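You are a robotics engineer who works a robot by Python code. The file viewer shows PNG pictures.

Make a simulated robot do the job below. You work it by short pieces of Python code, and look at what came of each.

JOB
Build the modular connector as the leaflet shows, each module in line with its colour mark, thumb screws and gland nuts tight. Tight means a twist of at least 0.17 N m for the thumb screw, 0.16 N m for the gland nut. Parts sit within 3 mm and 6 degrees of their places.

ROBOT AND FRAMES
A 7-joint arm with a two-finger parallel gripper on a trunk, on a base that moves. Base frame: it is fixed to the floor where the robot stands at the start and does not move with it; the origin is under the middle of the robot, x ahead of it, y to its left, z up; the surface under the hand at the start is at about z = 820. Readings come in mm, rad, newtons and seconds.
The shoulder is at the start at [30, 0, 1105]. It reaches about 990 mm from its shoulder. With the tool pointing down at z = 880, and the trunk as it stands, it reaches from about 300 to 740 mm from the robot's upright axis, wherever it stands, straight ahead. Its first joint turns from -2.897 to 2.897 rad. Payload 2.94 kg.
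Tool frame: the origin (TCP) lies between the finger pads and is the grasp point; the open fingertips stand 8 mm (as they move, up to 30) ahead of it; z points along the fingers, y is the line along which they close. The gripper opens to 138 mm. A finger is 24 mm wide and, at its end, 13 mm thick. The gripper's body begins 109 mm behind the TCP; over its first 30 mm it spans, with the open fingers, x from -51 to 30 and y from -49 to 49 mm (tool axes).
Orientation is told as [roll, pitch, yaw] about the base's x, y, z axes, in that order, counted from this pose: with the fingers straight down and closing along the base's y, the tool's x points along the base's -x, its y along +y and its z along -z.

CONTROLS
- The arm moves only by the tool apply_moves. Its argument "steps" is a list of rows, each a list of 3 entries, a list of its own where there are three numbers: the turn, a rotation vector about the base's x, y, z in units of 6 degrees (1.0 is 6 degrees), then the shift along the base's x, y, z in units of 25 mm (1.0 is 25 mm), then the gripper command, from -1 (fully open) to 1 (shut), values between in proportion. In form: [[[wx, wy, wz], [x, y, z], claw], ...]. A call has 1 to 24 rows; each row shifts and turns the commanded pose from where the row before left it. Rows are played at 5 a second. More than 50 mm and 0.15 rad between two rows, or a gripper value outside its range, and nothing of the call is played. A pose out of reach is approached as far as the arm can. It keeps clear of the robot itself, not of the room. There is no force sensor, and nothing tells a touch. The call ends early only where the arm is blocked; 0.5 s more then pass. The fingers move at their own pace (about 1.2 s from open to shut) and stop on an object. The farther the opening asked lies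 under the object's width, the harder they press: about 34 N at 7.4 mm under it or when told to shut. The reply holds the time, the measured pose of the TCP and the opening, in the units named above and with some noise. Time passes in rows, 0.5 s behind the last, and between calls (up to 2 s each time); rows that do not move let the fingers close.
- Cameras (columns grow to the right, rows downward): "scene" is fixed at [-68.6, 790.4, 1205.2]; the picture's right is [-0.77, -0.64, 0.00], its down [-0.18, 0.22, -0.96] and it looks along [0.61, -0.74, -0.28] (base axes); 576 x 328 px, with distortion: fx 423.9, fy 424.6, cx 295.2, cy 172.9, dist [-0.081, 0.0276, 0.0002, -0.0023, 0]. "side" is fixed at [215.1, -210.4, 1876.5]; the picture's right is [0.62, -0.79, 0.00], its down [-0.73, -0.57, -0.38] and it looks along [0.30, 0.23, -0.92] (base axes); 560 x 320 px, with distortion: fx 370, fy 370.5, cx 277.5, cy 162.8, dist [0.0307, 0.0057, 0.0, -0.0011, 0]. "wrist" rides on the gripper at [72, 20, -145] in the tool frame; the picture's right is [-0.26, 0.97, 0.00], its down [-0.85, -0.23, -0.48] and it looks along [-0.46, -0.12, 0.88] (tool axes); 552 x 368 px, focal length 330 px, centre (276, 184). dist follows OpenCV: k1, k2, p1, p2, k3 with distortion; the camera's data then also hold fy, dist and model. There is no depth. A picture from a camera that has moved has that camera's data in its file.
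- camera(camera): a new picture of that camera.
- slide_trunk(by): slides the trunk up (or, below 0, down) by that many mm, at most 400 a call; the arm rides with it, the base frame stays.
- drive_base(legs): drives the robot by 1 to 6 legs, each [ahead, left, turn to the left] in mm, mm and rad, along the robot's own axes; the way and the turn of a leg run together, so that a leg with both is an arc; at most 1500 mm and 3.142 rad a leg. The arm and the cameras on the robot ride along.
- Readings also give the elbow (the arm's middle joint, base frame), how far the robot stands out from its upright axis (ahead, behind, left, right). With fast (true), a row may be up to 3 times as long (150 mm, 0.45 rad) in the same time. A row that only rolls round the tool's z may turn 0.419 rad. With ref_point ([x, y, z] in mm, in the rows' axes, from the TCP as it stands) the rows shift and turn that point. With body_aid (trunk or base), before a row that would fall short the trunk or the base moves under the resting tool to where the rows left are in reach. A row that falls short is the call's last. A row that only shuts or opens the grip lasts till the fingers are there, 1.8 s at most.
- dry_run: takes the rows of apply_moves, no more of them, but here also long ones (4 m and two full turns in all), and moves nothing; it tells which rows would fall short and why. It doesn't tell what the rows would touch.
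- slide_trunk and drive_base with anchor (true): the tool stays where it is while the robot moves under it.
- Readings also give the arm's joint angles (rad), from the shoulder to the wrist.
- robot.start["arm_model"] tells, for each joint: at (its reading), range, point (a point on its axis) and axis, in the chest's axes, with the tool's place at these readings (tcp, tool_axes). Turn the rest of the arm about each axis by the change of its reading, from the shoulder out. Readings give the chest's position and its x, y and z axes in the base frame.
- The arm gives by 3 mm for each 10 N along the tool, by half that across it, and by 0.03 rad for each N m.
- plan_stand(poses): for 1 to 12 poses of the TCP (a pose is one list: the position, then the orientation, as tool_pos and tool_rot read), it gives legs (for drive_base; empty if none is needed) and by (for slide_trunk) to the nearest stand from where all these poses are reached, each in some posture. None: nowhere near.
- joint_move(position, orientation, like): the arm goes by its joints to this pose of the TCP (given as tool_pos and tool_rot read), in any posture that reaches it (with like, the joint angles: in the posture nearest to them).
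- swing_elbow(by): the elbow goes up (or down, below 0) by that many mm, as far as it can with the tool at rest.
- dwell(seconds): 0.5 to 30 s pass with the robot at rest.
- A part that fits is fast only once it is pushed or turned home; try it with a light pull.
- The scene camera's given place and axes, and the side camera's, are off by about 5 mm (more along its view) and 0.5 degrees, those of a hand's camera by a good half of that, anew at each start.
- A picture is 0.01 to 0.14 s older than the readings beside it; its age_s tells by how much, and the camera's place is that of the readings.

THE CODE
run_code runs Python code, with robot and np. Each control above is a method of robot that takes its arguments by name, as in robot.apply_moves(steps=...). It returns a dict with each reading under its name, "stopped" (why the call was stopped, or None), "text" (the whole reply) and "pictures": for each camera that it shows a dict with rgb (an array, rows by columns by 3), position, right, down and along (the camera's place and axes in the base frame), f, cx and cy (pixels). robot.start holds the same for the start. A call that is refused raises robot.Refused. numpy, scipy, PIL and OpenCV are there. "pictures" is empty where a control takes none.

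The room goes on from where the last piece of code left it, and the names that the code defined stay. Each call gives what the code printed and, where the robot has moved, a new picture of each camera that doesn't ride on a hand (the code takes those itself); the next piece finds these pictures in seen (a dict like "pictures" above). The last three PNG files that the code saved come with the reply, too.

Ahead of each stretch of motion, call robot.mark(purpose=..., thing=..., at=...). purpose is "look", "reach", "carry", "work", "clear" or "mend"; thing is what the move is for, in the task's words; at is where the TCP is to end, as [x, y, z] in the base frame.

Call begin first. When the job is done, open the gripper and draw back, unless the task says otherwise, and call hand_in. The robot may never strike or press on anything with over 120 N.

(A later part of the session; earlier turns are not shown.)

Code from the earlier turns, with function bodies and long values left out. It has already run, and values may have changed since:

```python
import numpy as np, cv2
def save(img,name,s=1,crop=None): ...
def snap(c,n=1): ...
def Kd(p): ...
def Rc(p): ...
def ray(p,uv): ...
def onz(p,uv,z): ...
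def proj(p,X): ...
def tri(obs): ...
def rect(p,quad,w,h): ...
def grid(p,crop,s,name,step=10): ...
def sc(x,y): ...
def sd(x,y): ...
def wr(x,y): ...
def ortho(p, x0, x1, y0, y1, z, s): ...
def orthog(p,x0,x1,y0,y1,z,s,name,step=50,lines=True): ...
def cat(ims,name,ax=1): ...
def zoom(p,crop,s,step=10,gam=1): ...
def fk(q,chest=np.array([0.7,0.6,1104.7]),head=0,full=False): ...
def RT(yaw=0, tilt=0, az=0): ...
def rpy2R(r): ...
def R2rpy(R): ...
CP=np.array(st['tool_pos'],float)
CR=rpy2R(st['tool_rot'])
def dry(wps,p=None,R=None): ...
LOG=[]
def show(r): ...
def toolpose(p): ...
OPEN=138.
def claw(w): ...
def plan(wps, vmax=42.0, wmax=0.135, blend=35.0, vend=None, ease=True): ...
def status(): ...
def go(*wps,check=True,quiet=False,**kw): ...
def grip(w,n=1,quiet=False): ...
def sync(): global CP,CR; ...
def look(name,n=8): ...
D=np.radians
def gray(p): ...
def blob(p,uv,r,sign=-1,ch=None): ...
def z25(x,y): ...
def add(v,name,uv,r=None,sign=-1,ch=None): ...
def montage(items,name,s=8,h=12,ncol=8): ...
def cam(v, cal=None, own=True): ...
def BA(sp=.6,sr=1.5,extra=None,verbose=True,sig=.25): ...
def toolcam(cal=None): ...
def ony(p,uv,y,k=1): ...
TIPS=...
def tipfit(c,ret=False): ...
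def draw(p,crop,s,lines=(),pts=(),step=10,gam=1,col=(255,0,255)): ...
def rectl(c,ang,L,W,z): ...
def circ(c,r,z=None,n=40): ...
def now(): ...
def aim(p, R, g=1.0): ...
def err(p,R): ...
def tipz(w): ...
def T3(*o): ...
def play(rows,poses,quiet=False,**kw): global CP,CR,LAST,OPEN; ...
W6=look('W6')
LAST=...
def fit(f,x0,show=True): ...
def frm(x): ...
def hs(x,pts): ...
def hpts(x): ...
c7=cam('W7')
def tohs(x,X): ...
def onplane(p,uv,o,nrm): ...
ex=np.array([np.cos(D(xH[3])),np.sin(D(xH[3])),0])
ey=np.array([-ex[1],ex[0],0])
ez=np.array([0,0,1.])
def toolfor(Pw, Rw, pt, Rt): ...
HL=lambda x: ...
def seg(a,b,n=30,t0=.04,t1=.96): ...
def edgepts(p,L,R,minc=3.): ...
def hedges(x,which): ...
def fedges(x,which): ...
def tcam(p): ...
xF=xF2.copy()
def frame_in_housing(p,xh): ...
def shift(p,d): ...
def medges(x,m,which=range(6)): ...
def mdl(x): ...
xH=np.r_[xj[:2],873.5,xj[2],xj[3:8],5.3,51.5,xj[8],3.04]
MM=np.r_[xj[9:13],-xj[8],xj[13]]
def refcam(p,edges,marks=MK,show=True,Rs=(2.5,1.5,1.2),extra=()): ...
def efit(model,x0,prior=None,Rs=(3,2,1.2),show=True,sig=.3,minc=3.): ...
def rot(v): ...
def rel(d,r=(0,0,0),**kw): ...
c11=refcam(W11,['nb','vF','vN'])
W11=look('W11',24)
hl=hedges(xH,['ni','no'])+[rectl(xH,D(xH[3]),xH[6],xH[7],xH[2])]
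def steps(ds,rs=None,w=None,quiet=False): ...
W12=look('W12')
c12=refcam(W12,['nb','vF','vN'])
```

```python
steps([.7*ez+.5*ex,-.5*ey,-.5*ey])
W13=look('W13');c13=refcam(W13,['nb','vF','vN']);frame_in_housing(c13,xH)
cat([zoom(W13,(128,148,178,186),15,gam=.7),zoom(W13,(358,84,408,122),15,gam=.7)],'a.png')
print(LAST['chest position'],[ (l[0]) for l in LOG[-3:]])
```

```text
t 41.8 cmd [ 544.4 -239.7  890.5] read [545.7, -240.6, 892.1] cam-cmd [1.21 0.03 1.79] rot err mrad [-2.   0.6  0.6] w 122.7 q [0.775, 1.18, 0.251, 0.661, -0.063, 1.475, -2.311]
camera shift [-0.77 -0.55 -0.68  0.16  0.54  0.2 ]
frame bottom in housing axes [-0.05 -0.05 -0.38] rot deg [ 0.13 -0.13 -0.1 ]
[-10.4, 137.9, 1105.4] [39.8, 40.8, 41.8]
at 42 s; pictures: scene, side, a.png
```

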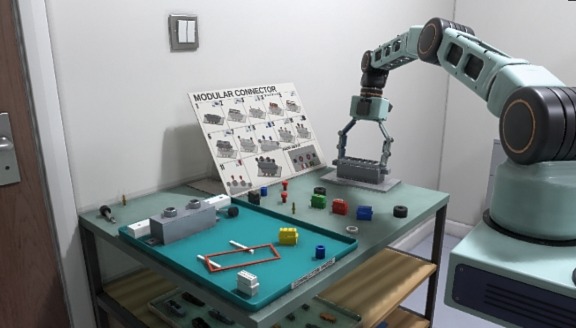

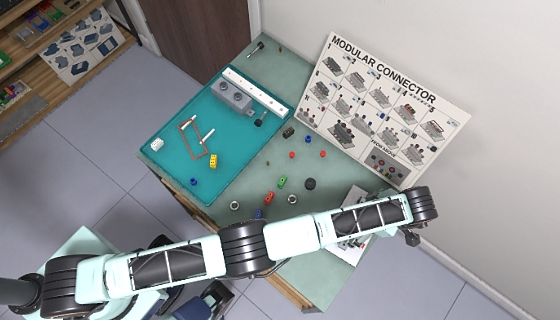

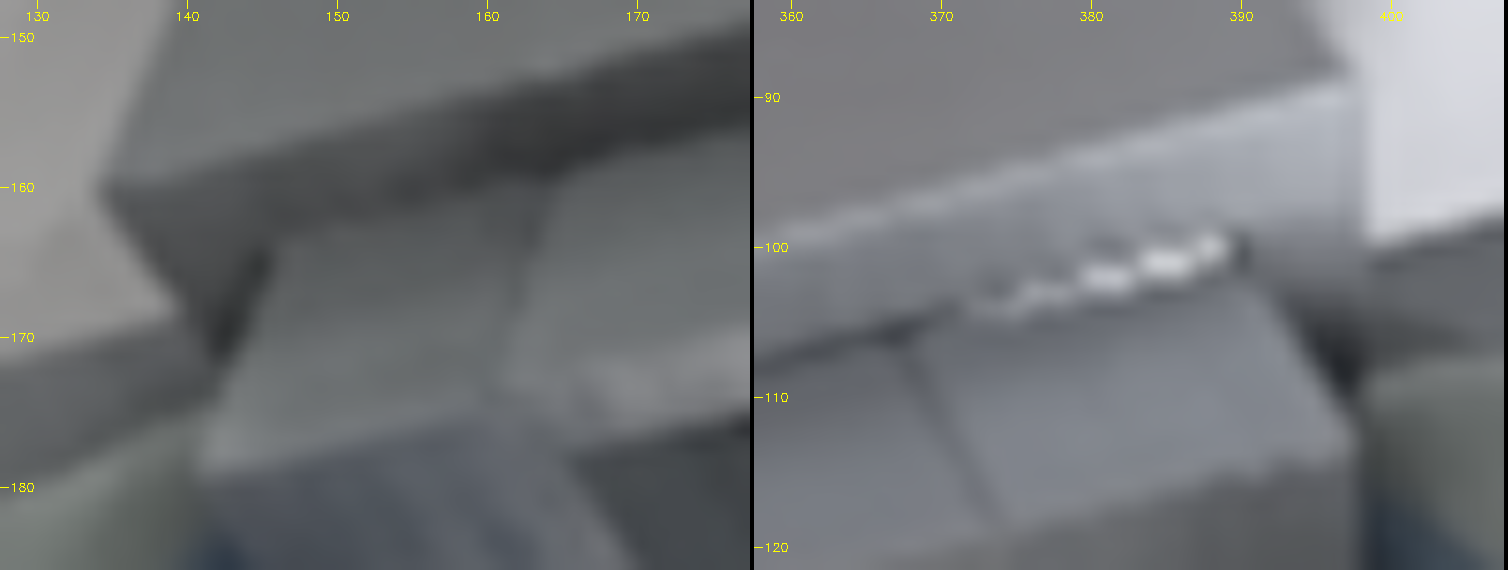

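```python
tc=toolcam()
def padlines(w,zt=None):
    zt=tipz(w) if zt is None else zt
    return [np.array([[12,s*w/2,zt-32],[12,s*w/2,zt],[-12,s*w/2,zt],[-12,s*w/2,zt-32]]) for s in (-1,1)]+[np.array([[12,s*w/2,zt],[12,s*(w/2+13),zt]]) for s in (-1,1)]
cat([cat([draw(tcam(W13),(110,160,190,230),9,padlines(122.7),gam=.7),draw(tcam(W13),(370,90,450,160),9,padlines(122.7),gam=.7)],None),cat([draw(tcam(W6),(110,160,190,230),9,padlines(122.7),gam=.7),draw(tcam(W6),(370,90,450,160),9,padlines(122.7),gam=.7)],None)],'a.png',0)
S3=snap('scene',16);cat([zoom(S3,(322,135,400,190),16)],'b.png')
```

```text
at 42 s; pictures: a.png, b.png
```

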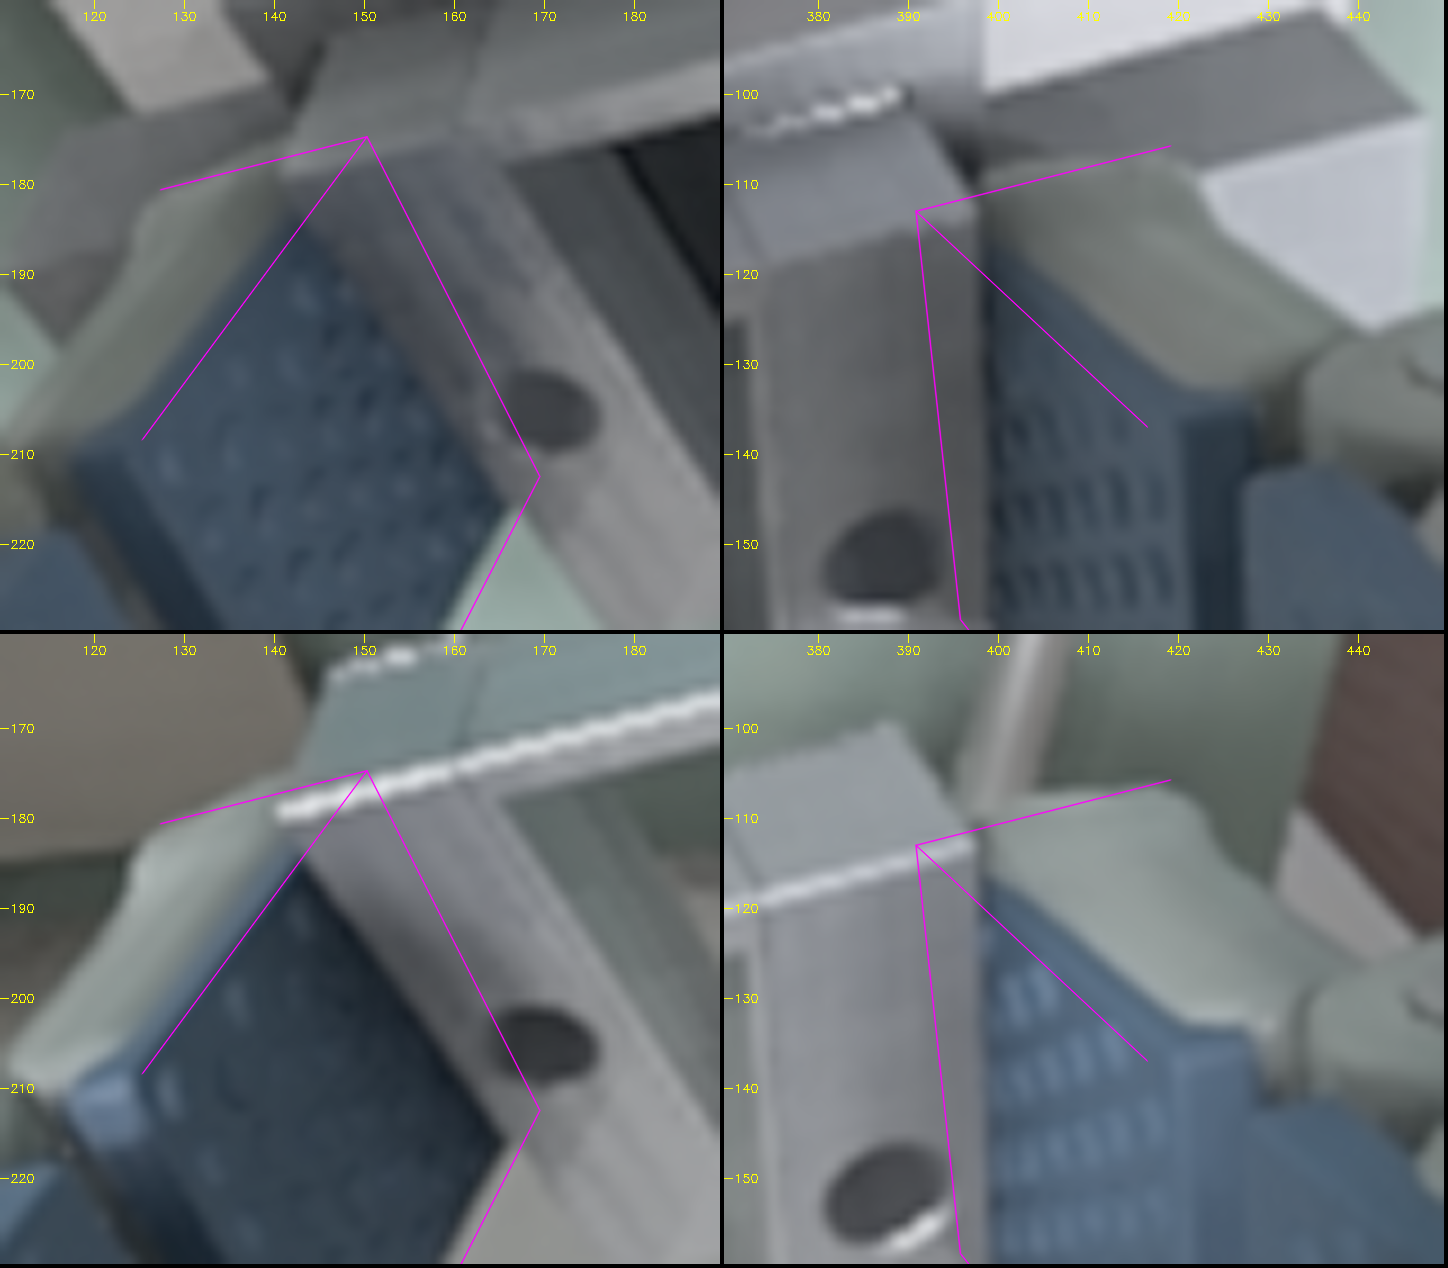

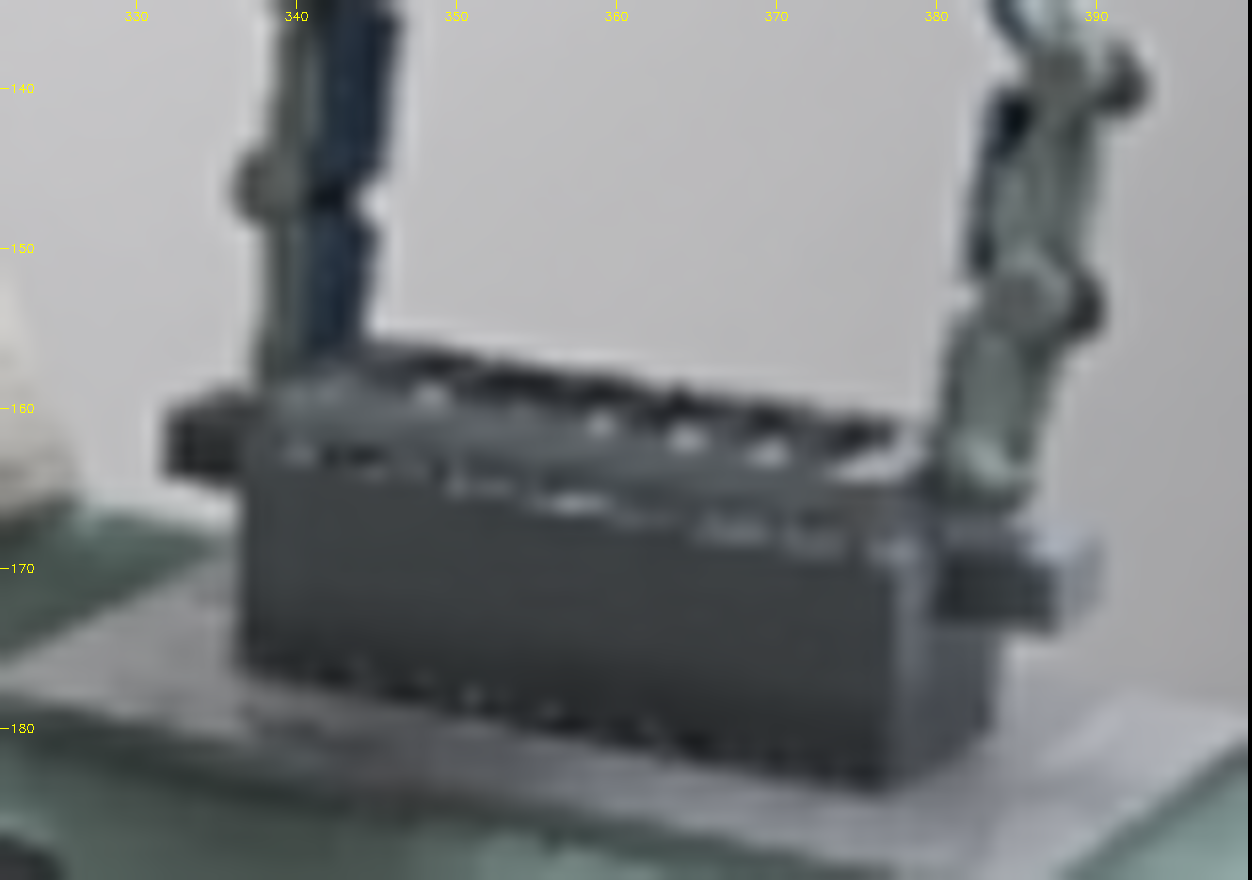

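```python
steps([.5*ex+.5*ey]);grip(138)
W14=look('W14');c14=refcam(W14,['nb','vF','vN'])
def fworld(y,which):
    # frame at housing offset y=(dx,dy,top z,yaw,roll,pitch)
    L,W,H,dh=xF[6:10];a,b=L/2,W/2
    E={'-t':seg([-a,-b,0],[a,-b,0],50),'+t':seg([-a,b,0],[a,b,0],50),'N':seg([-a,b,0],[-a,-b,0],20),'F':seg([a,b,0],[a,-b,0],20),'hN':circ([-dh/2,0,0],3.1,n=24),'hF':circ([dh/2,0,0],3.1,n=24)}
    R=rot([y[4],y[5],y[3]]);return [hs(xH,E[w]@R.T+y[:3]) for w in which]
cat([draw(c14,(100,50,440,240),4.5,fworld(np.array([0,0,11.6,0,0,0]),['-t','+t','N','F','hN','hF']),gam=.7)],'a.png')
```

```text
t 42.2 cmd [ 544.8 -239.2  890.5] read [545.7, -240.6, 892.0] cam-cmd [ 0.77 -0.62  1.81] rot err mrad [-3.8  0.4  1.8] w 122.7 q [0.775, 1.178, 0.251, 0.665, -0.063, 1.471, -2.311]
t 43.0 cmd [ 544.8 -239.2  890.5] read [545.1, -239.7, 888.1] cam-cmd [ 1.58 -0.42 -1.43] rot err mrad [-3.   2.9  2.6] w 137.6 q [0.775, 1.178, 0.251, 0.672, -0.065, 1.464, -2.311]
camera shift [-1.65 -0.81  0.3  -0.07  0.05  0.28]
at 43 s; pictures: scene, side, a.png
```

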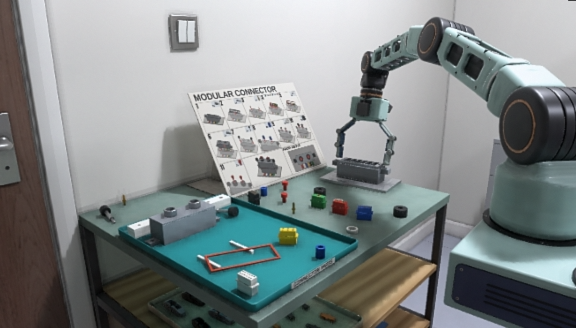

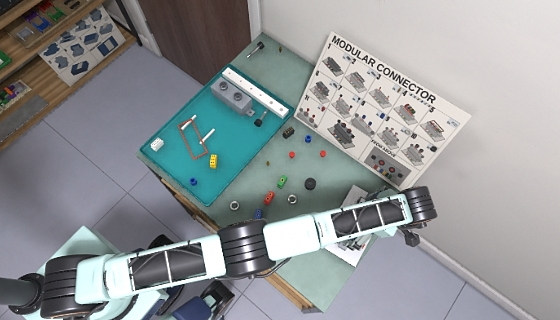

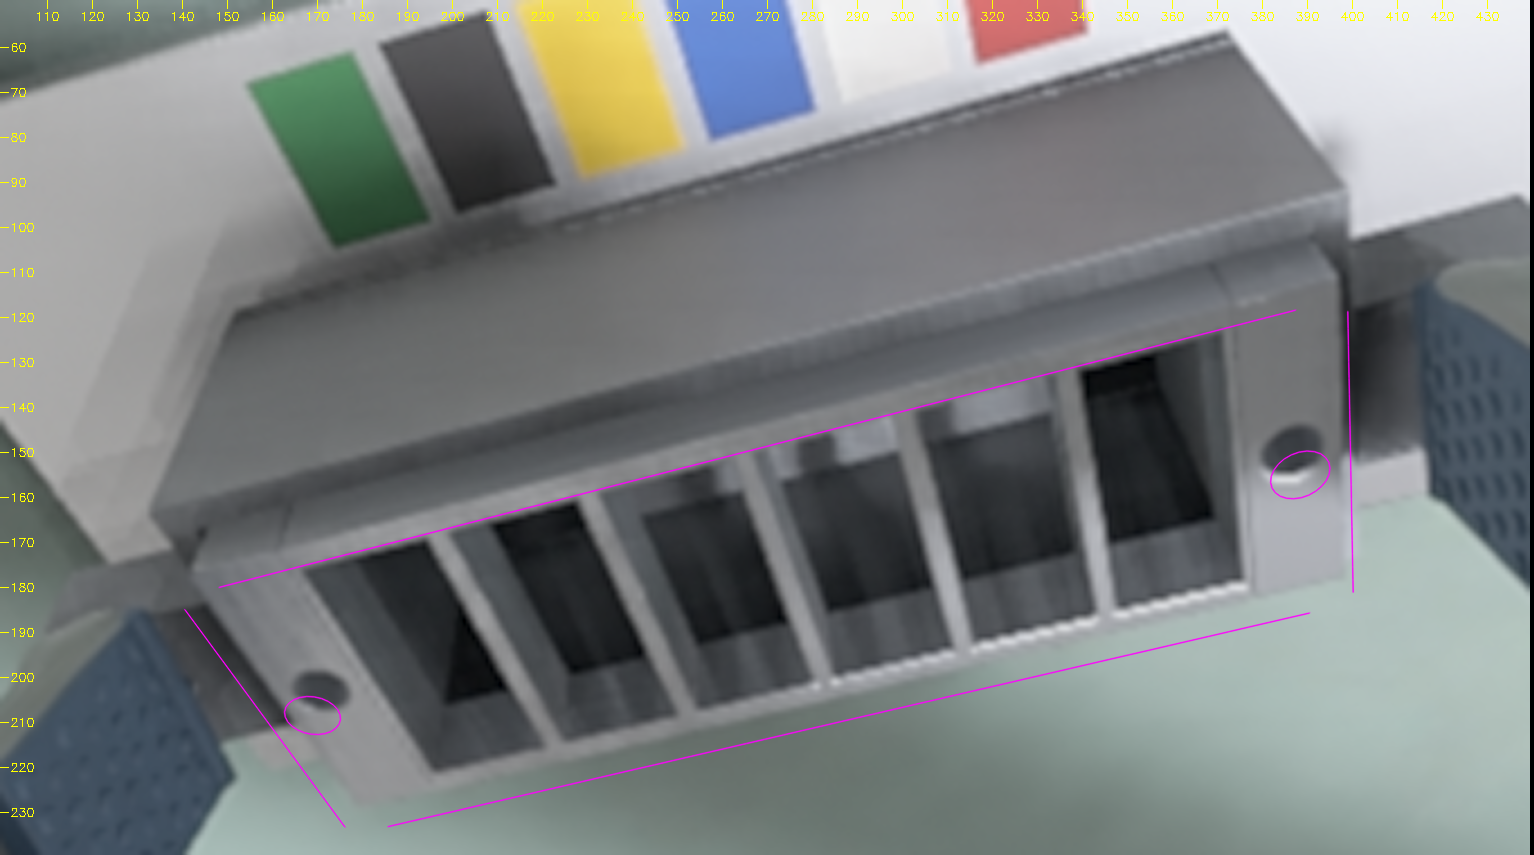

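```python
def fitframe(c,which=('+t','N','F','hN','hF'),z0=7.5,Rs=(3,2,1.2)):
    return efit(lambda y:[(c,L) for L in fworld(y,which)],[0,0,z0,0,0,0],lambda y:y[[0,1,3,4,5]]/[.3,.2,.2,.5,.5],Rs=Rs)
y=fitframe(c14)
cat([draw(c14,(100,50,440,240),4.5,fworld(y,['-t','+t','N','F','hN','hF']),gam=.7)],'a.png')
# ledge depth from the far-end ledge seen in W7
for uv in [(181.5,98.5),(193,119),(204,141)]: print(tohs(xH,onplane(c7,uv,xH[:3]+ex*51.5,ex)).round(1))
for uv in [(331,55),(335,84),(338.3,107.8)]: print(tohs(xH,onz(c7,uv,873.5-5)).round(1))
```

```text
x [-0.43 -0.28  7.8   0.04 -0.34  0.02] n 131 rms 0.25 bad edges []
[ 51.5 -19.7   0.6]
[51.5 -1.6 -2.5]
[51.5 18.5 -3.4]
[-51.6 -18.9  -5. ]
[-51.6   1.7  -5. ]
[-51.5  20.5  -5. ]
at 43 s; pictures: a.png
```

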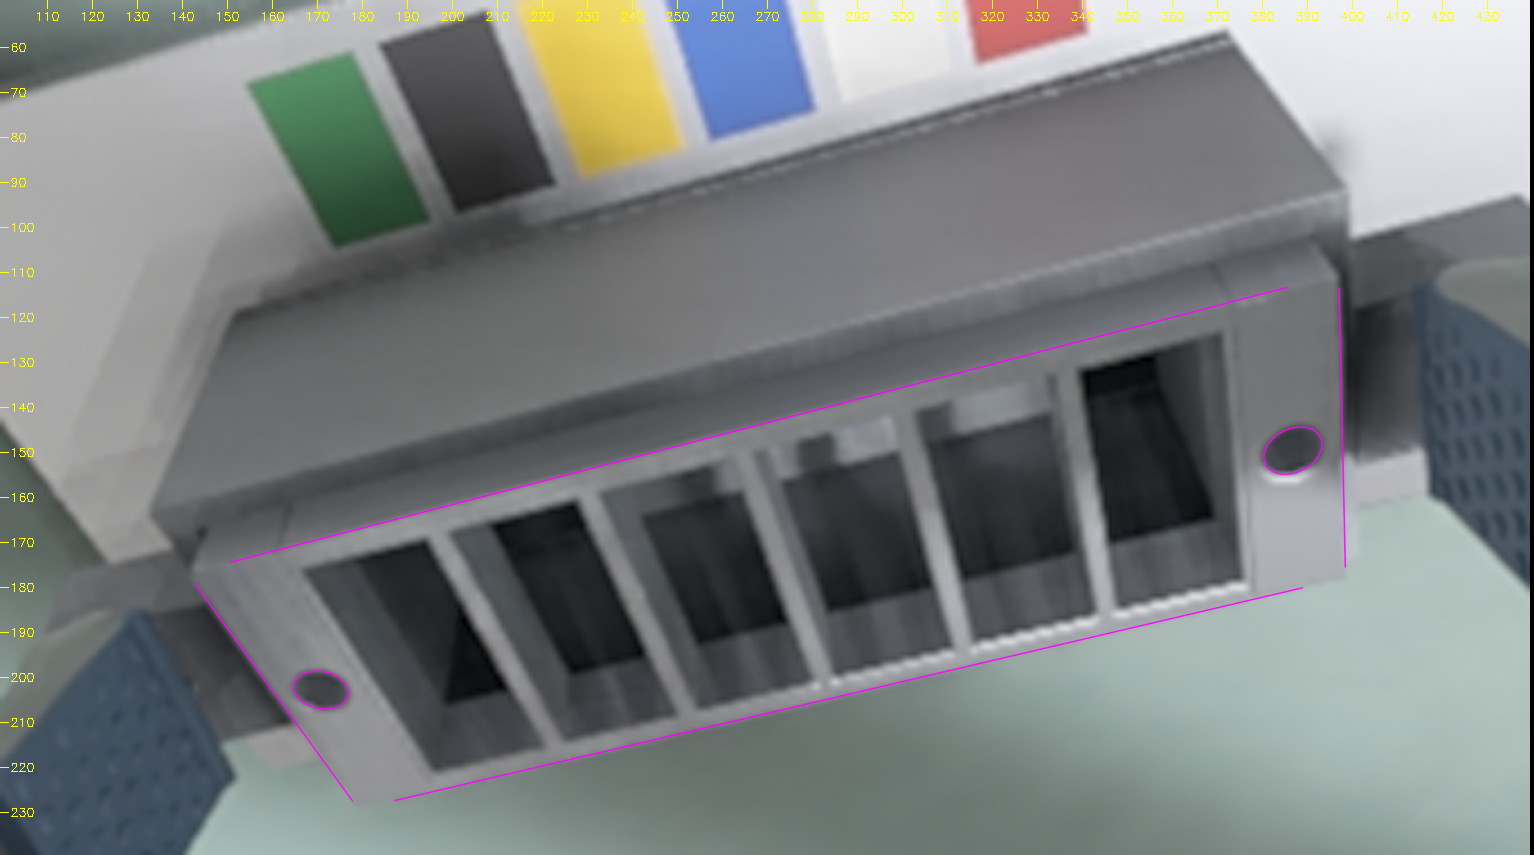

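```python
robot.mark(purpose='work',thing='frame',at=[544,-234,903])
Rv=RT(D(95.7));HC=xH[:3].copy()
go((CP+[0,2,14],RT(D(95.7),D(8),D(96))),(HC+[0,0,40],Rv,100),vmax=12)
go((HC+[0,0,22],Rv),vmax=8)
W15=look('W15');c15=refcam(W15,['nb','vF','vN'])
print('tcp over rim',tohs(xH,c15['tp']).round(2))
y=fitframe(c15,('+t','-t'))
cat([draw(c15,(100,30,440,240),4.5,fworld(y,['-t','+t','N','F','hN','hF']),gam=.7)],'a.png')
```

```text
t 44.2 cmd [ 544.3 -233.9  913.5] read [544.4, -234.5, 913.6] cam-cmd [1.13 0.09 0.52] rot err mrad [-1.3 -1.3 -2.7] w 99.9 q [0.709, 0.937, 0.183, 1.049, -0.161, 1.168, -2.199]
t 45.2 cmd [ 544.3 -233.9  895.5] read [545.0, -234.6, 903.4] cam-cmd [-0.03 -1.09  8.92] rot err mrad [-4.5 -3.7 -4.2] w 101.7 q [0.709, 0.953, 0.182, 1.049, -0.164, 1.15, -2.199]
camera shift [-0.06 -0.31 -0.52  0.17 -0.01  0.71]
tcp over rim [-0.22 -1.38 30.4 ]
x [-0.   -0.29  7.96 -0.14  0.84 -0.59] n 100 rms 0.44 bad edges []
at 45 s; pictures: scene, side, a.png
```

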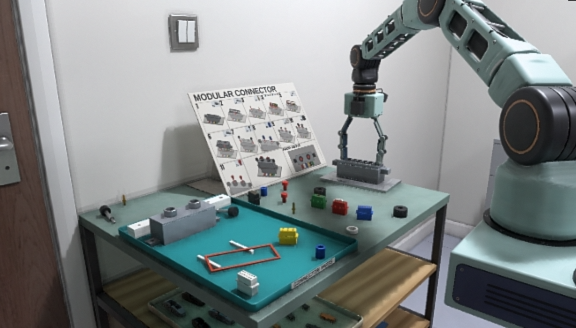

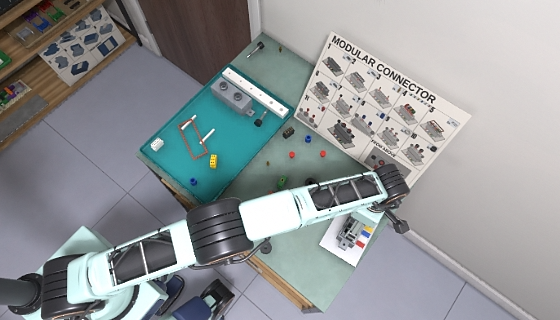

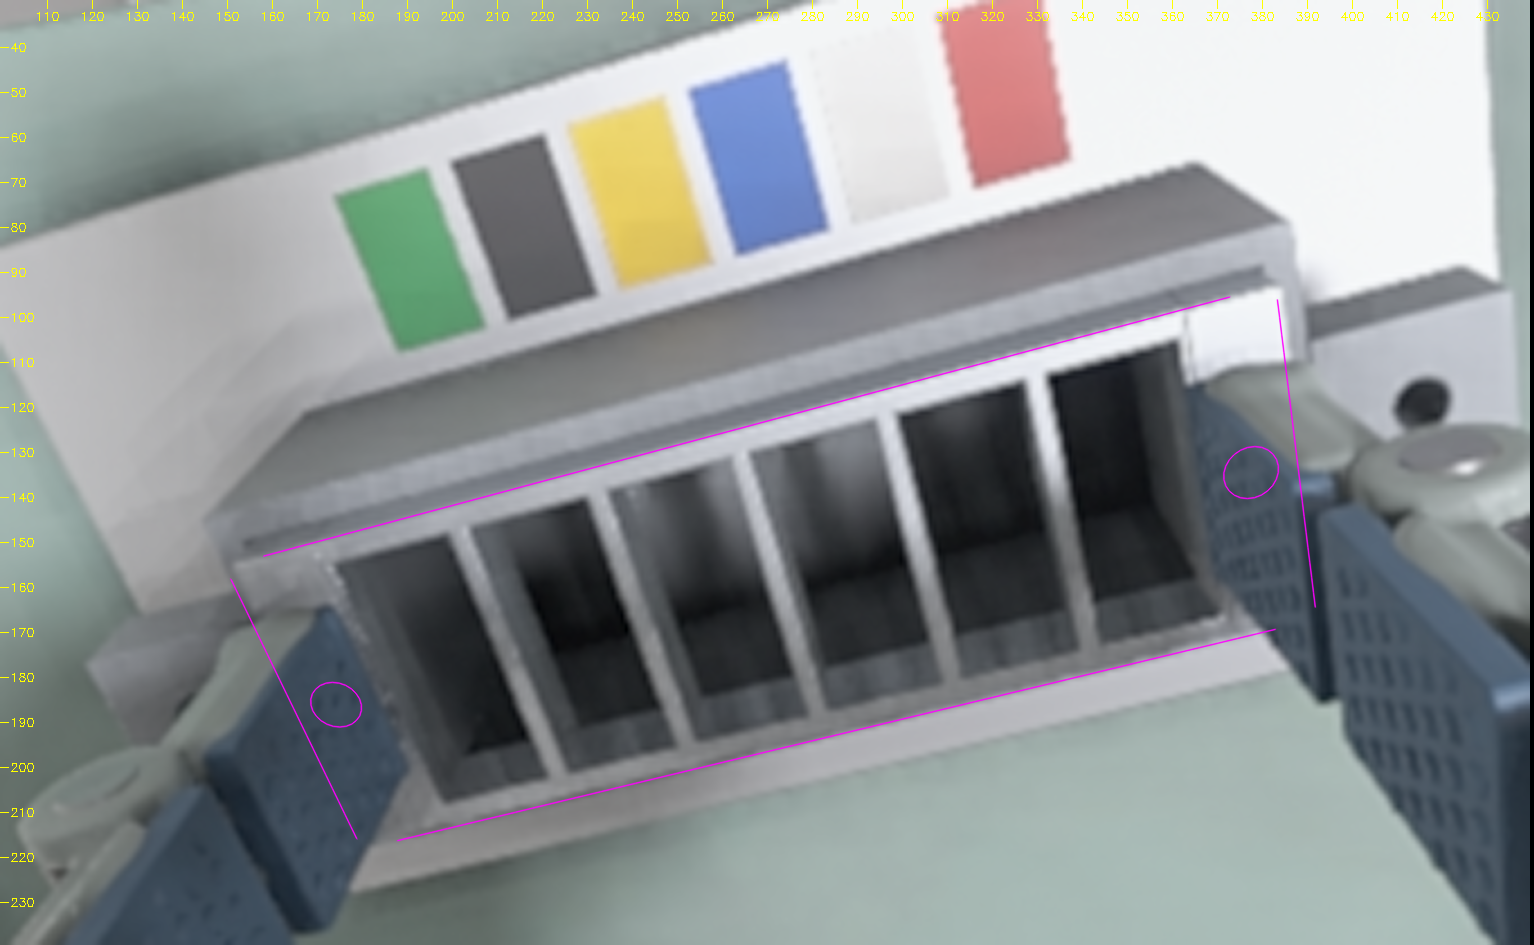

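```python
def tipc(w): return tipz(w)+2.2
P1=np.array([536.6,77.4,819.])
Ta=np.array([P1[0],P1[1],864.5])-8*Rv[:,0]
robot.mark(purpose='reach',thing='guide pin',at=Ta.round(1).tolist())
go((HC+[0,5,70],),([538,60,935],Rv,26),(Ta+[0,0,32],),blend=45)
W16=look('W16');c16=cam('W16')
cat([draw(c16,(0,0,552,368),2.5,[np.array([P1,P1+[0,0,28]])],[],50)],'a.png')
uv=proj(c16,P1+[0,0,14])[0];cat([zoom(W16,(uv[0]-30,uv[1]-30,uv[0]+30,uv[1]+30),14,gam=.8)],'b.png')
```

```text
t 47.8 cmd [535.8  85.4 896.5] read [536.2, 84.6, 896.8] cam-cmd [ 1.17  1.44 -0.03] rot err mrad [-3.1  0.3 -0.1] w 26.3 q [0.255, 0.628, 0.204, 1.684, -0.164, 0.845, -1.646]
at 48 s; pictures: scene, side, a.png, b.png
```

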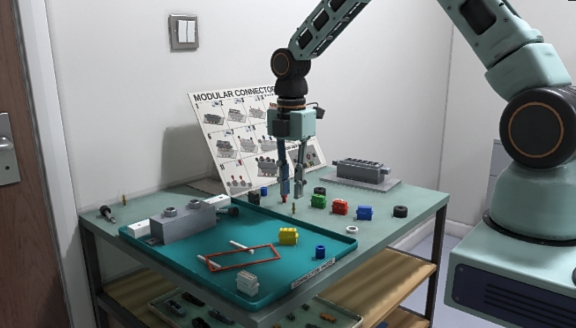

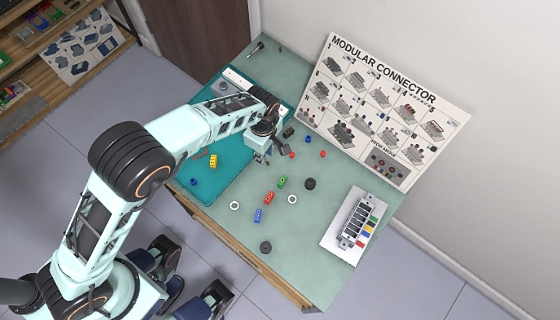

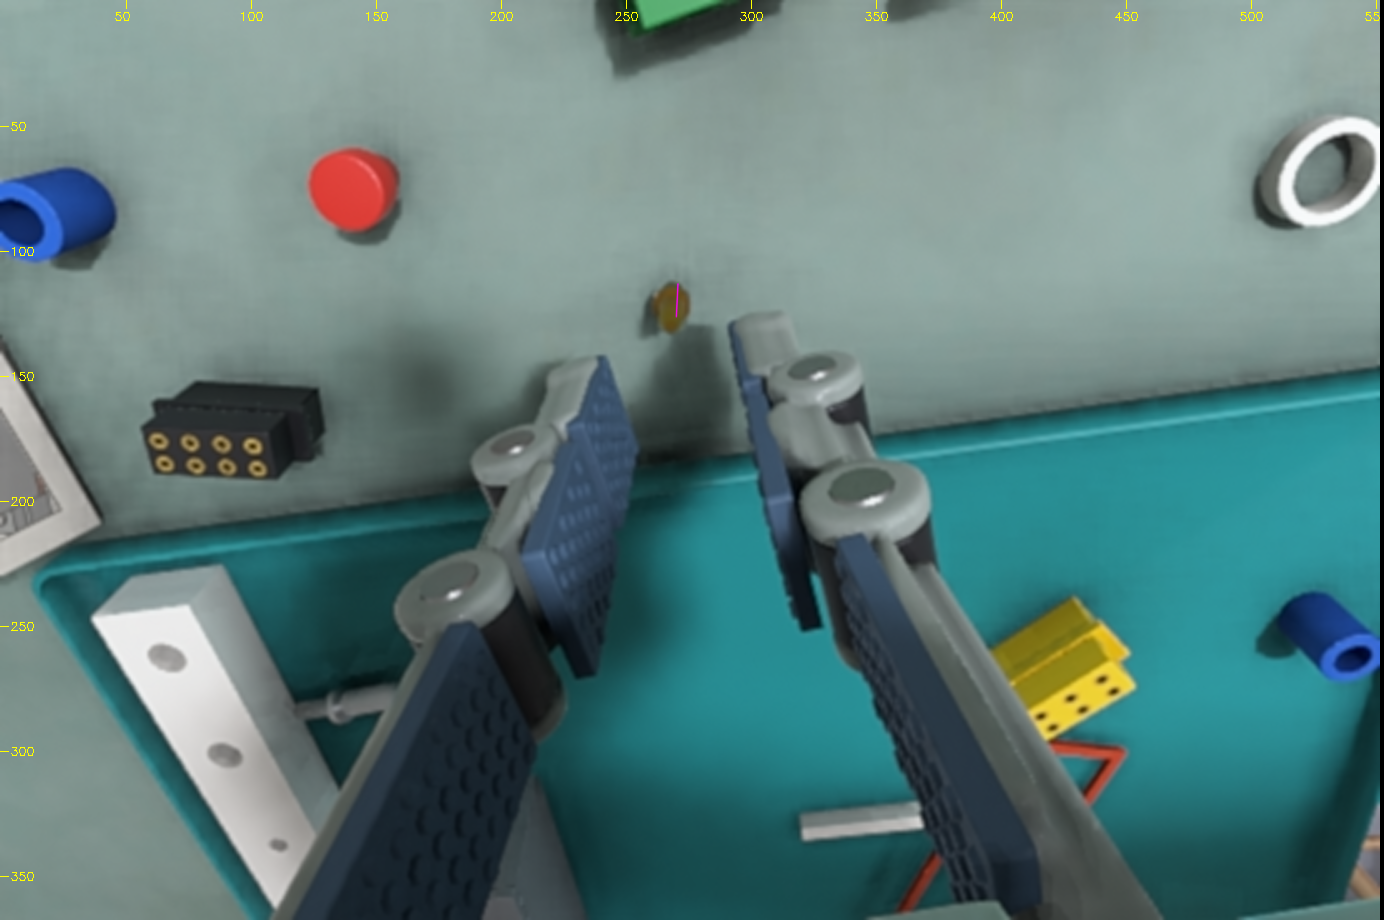

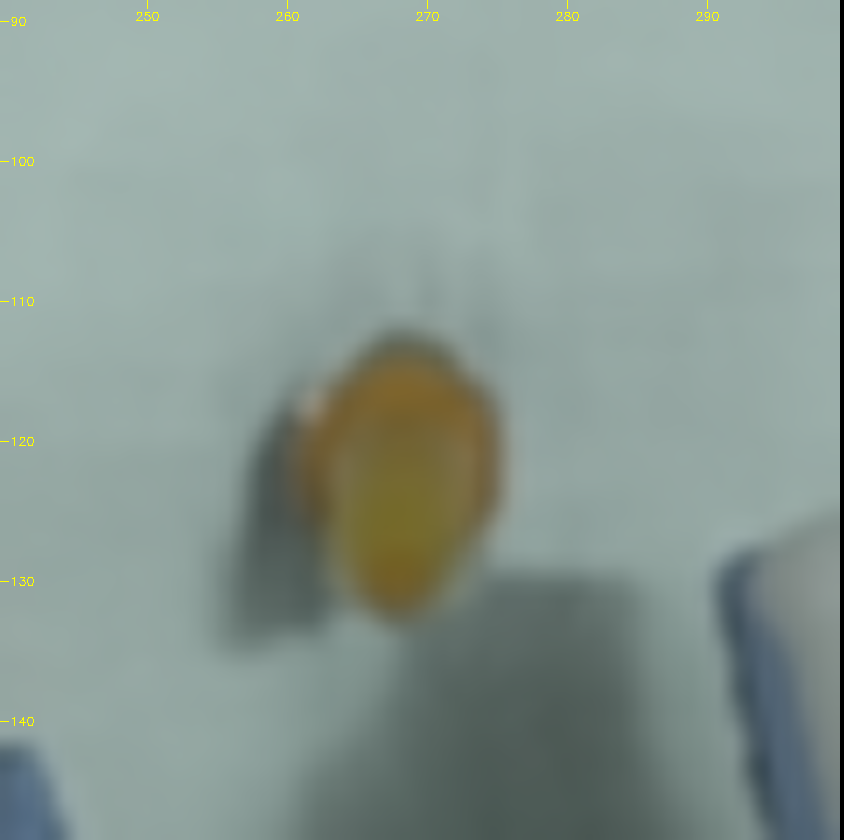

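```python
add('W16','h5',(66.5,262.5),10);add('W16','h4',(90,301.5),9);add('W16','h3',(111,337.5),5.5);add('W16','seal1',(541,261),9,ch=(0,0,1))
add('W16','p1c',(268,121.2));add('W0','p1c',(223.8,217));add('W1','p1c',(275,284));add('W2','p1c',(44,289))
add('W16','p1t',(267.8,130));add('W0','p1t',(222.3,223.3));add('W1','p1t',(275,291.3));add('W2','p1t',(34.5,300.5))
TIPS[26.3]=[(241.3,142.0),(255.2,179.5),(291.0,128.7),(301.5,168.5)]
cat([zoom(W16,(215,115,325,200),10,gam=.8)],'a.png')
del TIPS[26.3]
BA(sp=.7,sr=1.,extra=lambda c,X:tipfit(c))
```

```text
mount [-3.34  0.75  6.66 -1.46 -1.11  0.24] +- [0.37 0.26 1.56 1.2  1.17 1.15] cost 22.1 n 63
S [-0.  0.  0. -0. -0. -0.] D [ 1.8  0.  -0.8 -0.2 -1.8 -2.1]
D rms 0.06 []
W0 rms 0.09 [ 0.07  0.62 -0.08 -0.07  0.35  1.74]
W1 rms 0.07 [ 0.26 -0.48 -0.4   0.13 -0.2   0.23]
W16 rms 0.09 [-1.3  -0.99 -0.35 -0.03  0.29 -1.89]
W2 rms 0.07 [ 0.13  0.07  0.34  0.12 -0.34  0.54]
W3b rms 0.02 [-0.22  0.6  -0.11  0.   -0.02 -0.19]
W7 rms 0.05 [ 0.79  0.07  0.66  0.48 -0.27 -0.99]
{'eF': [622.4, -225.7, 873.1], 'eN': [467.0, -241.5, 873.7], 'earR': [642.0, 234.3, 830.8], 'fA': [820.7, 286.6, 831.2], 'fB': [838.6, 175.0, 831.5], 'grn': [516.5, 7.1, 850.0], 'h0': [709.6, 379.1, 842.8], 'h1': [709.0, 329.0, 842.6], 'h2': [708.2, 284.0, 842.5], 'h3': [707.5, 243.9, 842.4], 'h4': [706.7, 199.0, 842.4], 'h5': [706.2, 157.0, 842.4], 'nut1': [336.1, -74.3, 838.6], 'nut2': [564.8, -62.0, 838.0], 'p1c': [536.9, 77.8, 831.0], 'p1t': [536.8, 78.0, 847.3], 'seal1': [354.0, 215.6, 845.2], 'seal2': [680.8, 30.4, 840.6]}
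at 48 s; pictures: a.png
```

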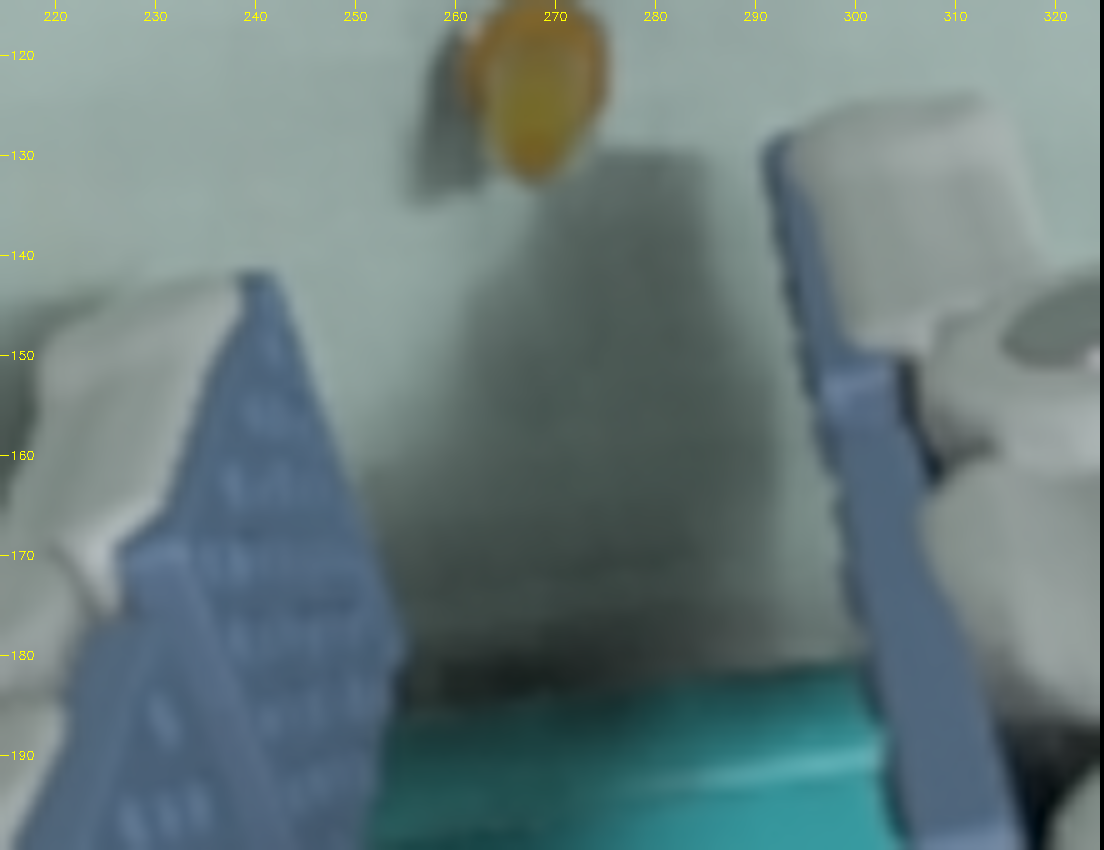

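```python
def intool(c,X): return (np.array(X)-c['tp'])@c['tR']
c16=cam('W16');P1=np.array([536.85,77.9,819.]);Ta=np.array([P1[0],P1[1],865.5])-8*Rv[:,0]
go((CP+Ta-c16['tp'],Rv,20),vmax=20)
W17=look('W17');c17=cam('W17')
uv=proj(c17,P1+[0,0,14])[0];cat([draw(c17,(uv[0]-50,uv[1]-35,uv[0]+50,uv[1]+45),12,[np.array([P1,P1+[0,0,28]]),circ(P1,4.6,831)],gam=.8)],'b.png')
```

```text
t 48.8 cmd [536.2  85.4 865.9] read [537.8, 82.8, 867.0] cam-cmd [ 1.98 -2.08 -0.18] rot err mrad [-2.6  0.3 -2.7] w 20.6 q [0.251, 0.686, 0.195, 1.689, -0.178, 0.784, -1.639]
at 49 s; pictures: scene, side, b.png
```

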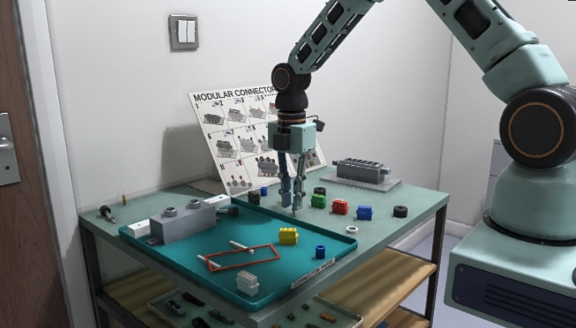

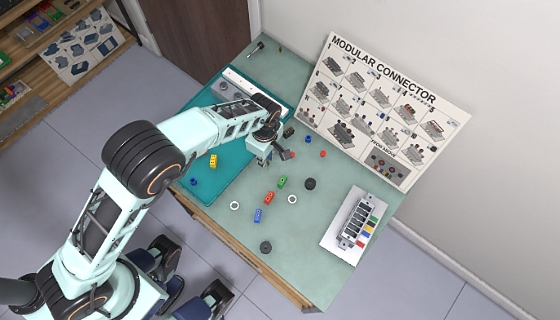

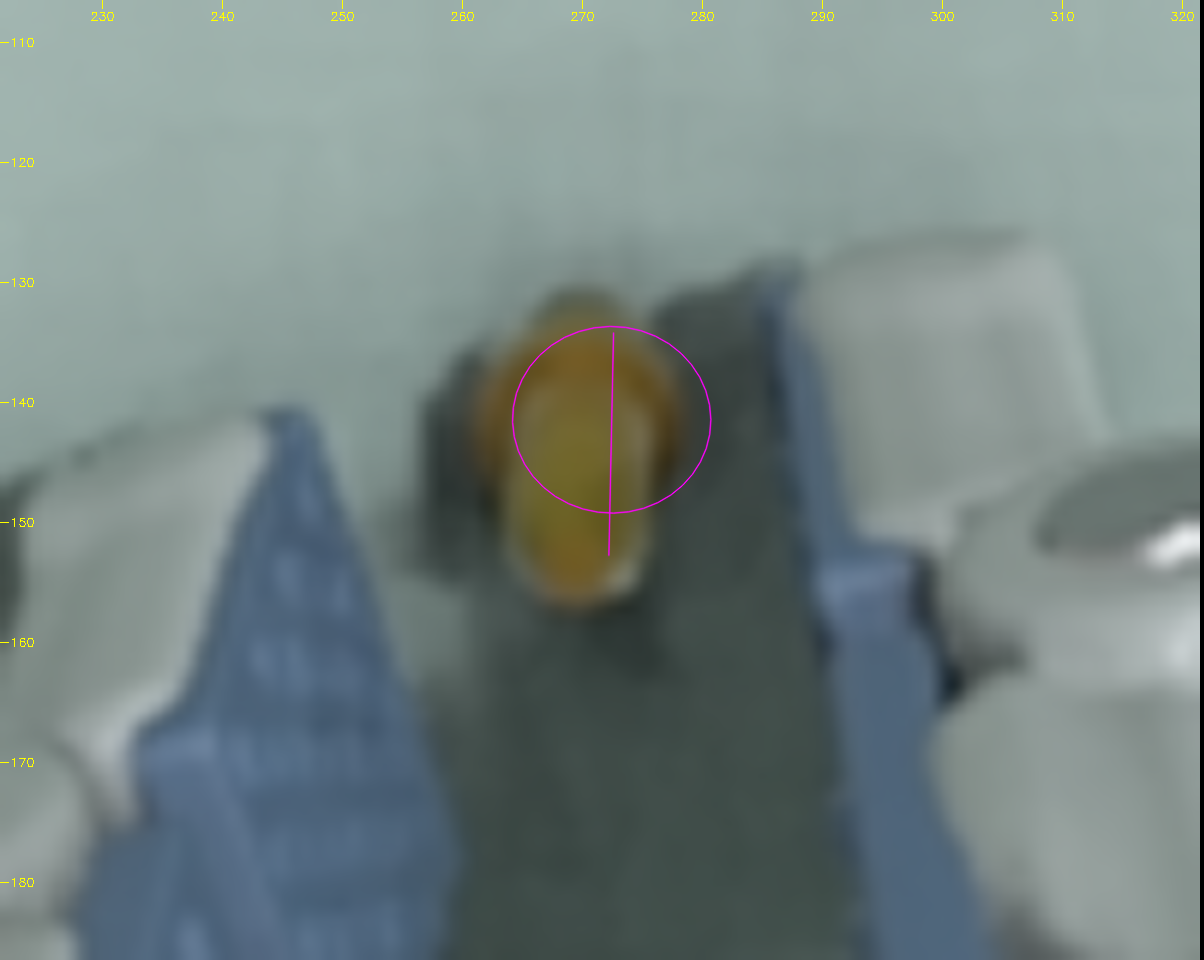

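```python
tc=toolcam()
zc=865.9-831
pc=ony(tc,(269.8,141.2),zc,2);print('collar in tool',pc.round(2))
for uv,y in (((247,140.3),-10.3),((260,177.5),-10.3),((284.6,130),10.3)): print(ony(tc,uv,29,2).round(1))
if abs(pc[1])<0.9:
    grip(0)
    W18=look('W18')
    cat([zoom(W18,(225,110,325,190),12,gam=.8)],'b.png')
```

```text
collar in tool [ 5.73  0.42 34.9 ]
[ 11.6 -10.6  29. ]
[-11.8 -10.2  29. ]
[11.9 10.4 29. ]
t 49.6 cmd [536.2  85.4 865.9] read [537.8, 82.8, 867.3] cam-cmd [ 2.08 -2.12  0.  ] rot err mrad [-3.  -0.4 -2.7] w 5.9 q [0.251, 0.686, 0.195, 1.689, -0.178, 0.784, -1.639]
at 50 s; pictures: scene, side, b.png
```

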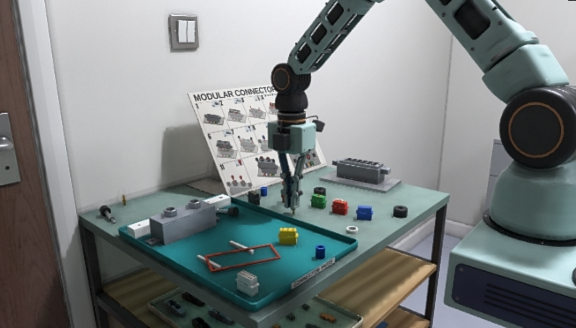

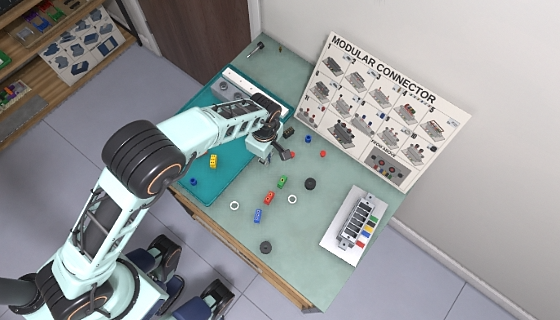

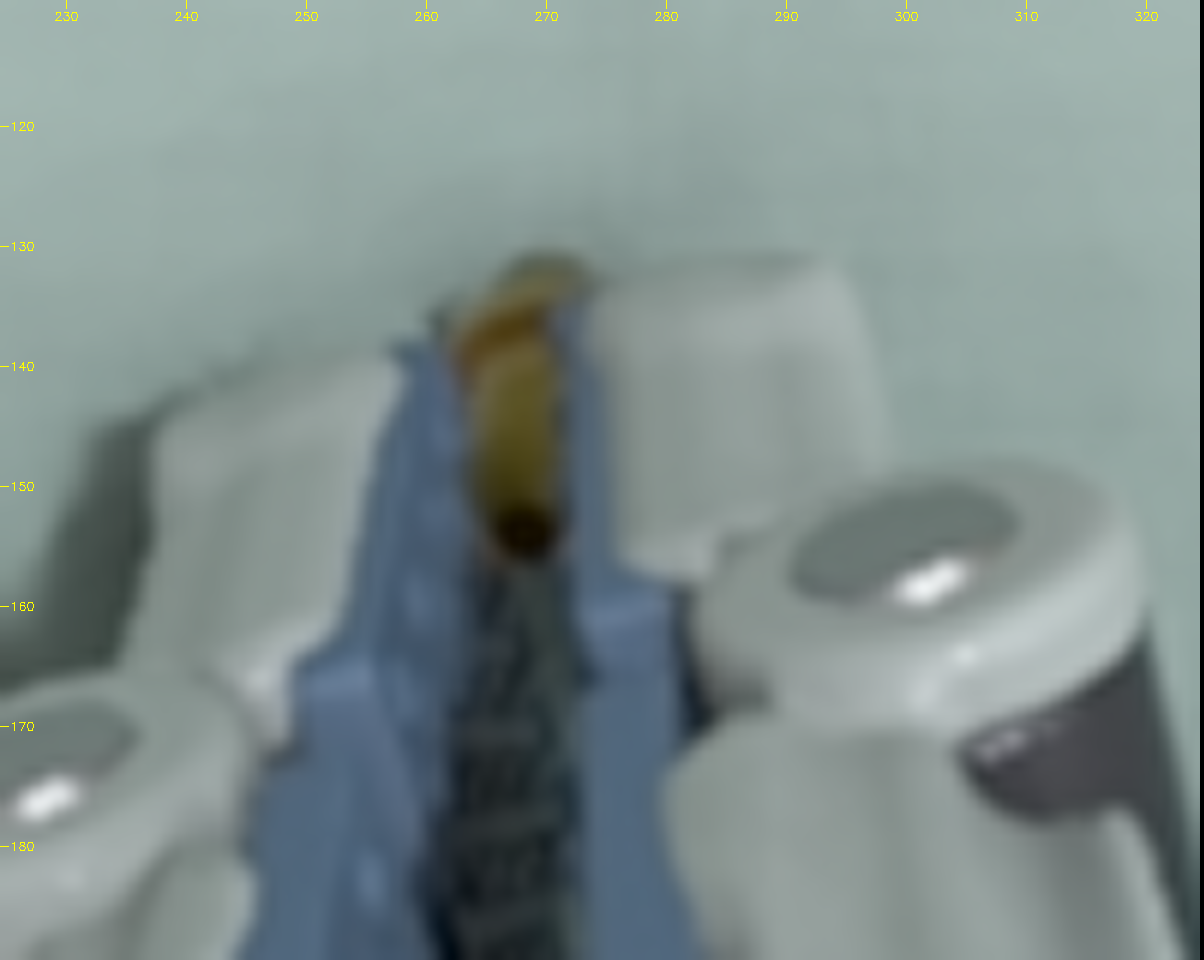

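```python
pinb=np.array([5.7,0,46.4])
ZF=873.5+7.9
hN=hs(xH,[[-56.45,-.25,7.9]])[0];hF=hs(xH,[[56.15,-.25,7.9]])[0]
Tp=hN-Rv@pinb
robot.mark(purpose='carry',thing='guide pin',at=(Tp-[0,0,10]).round(1).tolist())
go((CP+[0,-3,70],),(Tp+[0,25,50],),(Tp+[0,0,17],),blend=40)
W19=look('W19');c19=refcam(W19,['nb','vF','vN'])
cat([draw(c19,(60,20,400,260),4.5,fworld(np.array([0,0,7.9,0,0,0]),['-t','+t','N','F','hN','hF'])+medges(xH,MM),gam=.7)],'a.png')
cat([zoom(W19,(240,100,310,170),12,gam=.8)],'b.png')
```

```text
t 52.2 cmd [ 487.6 -234.1  944.8] read [487.6, -236.5, 942.9] cam-cmd [ 0.83 -3.58  0.5 ] rot err mrad [-2.6  0.2 -0.2] w 5.9 q [0.778, 0.764, 0.168, 1.278, -0.133, 1.11, -2.264]
camera shift [-1.28  0.19 -1.06  0.26  0.45  0.37]
at 52 s; pictures: scene, side, a.png, b.png
```

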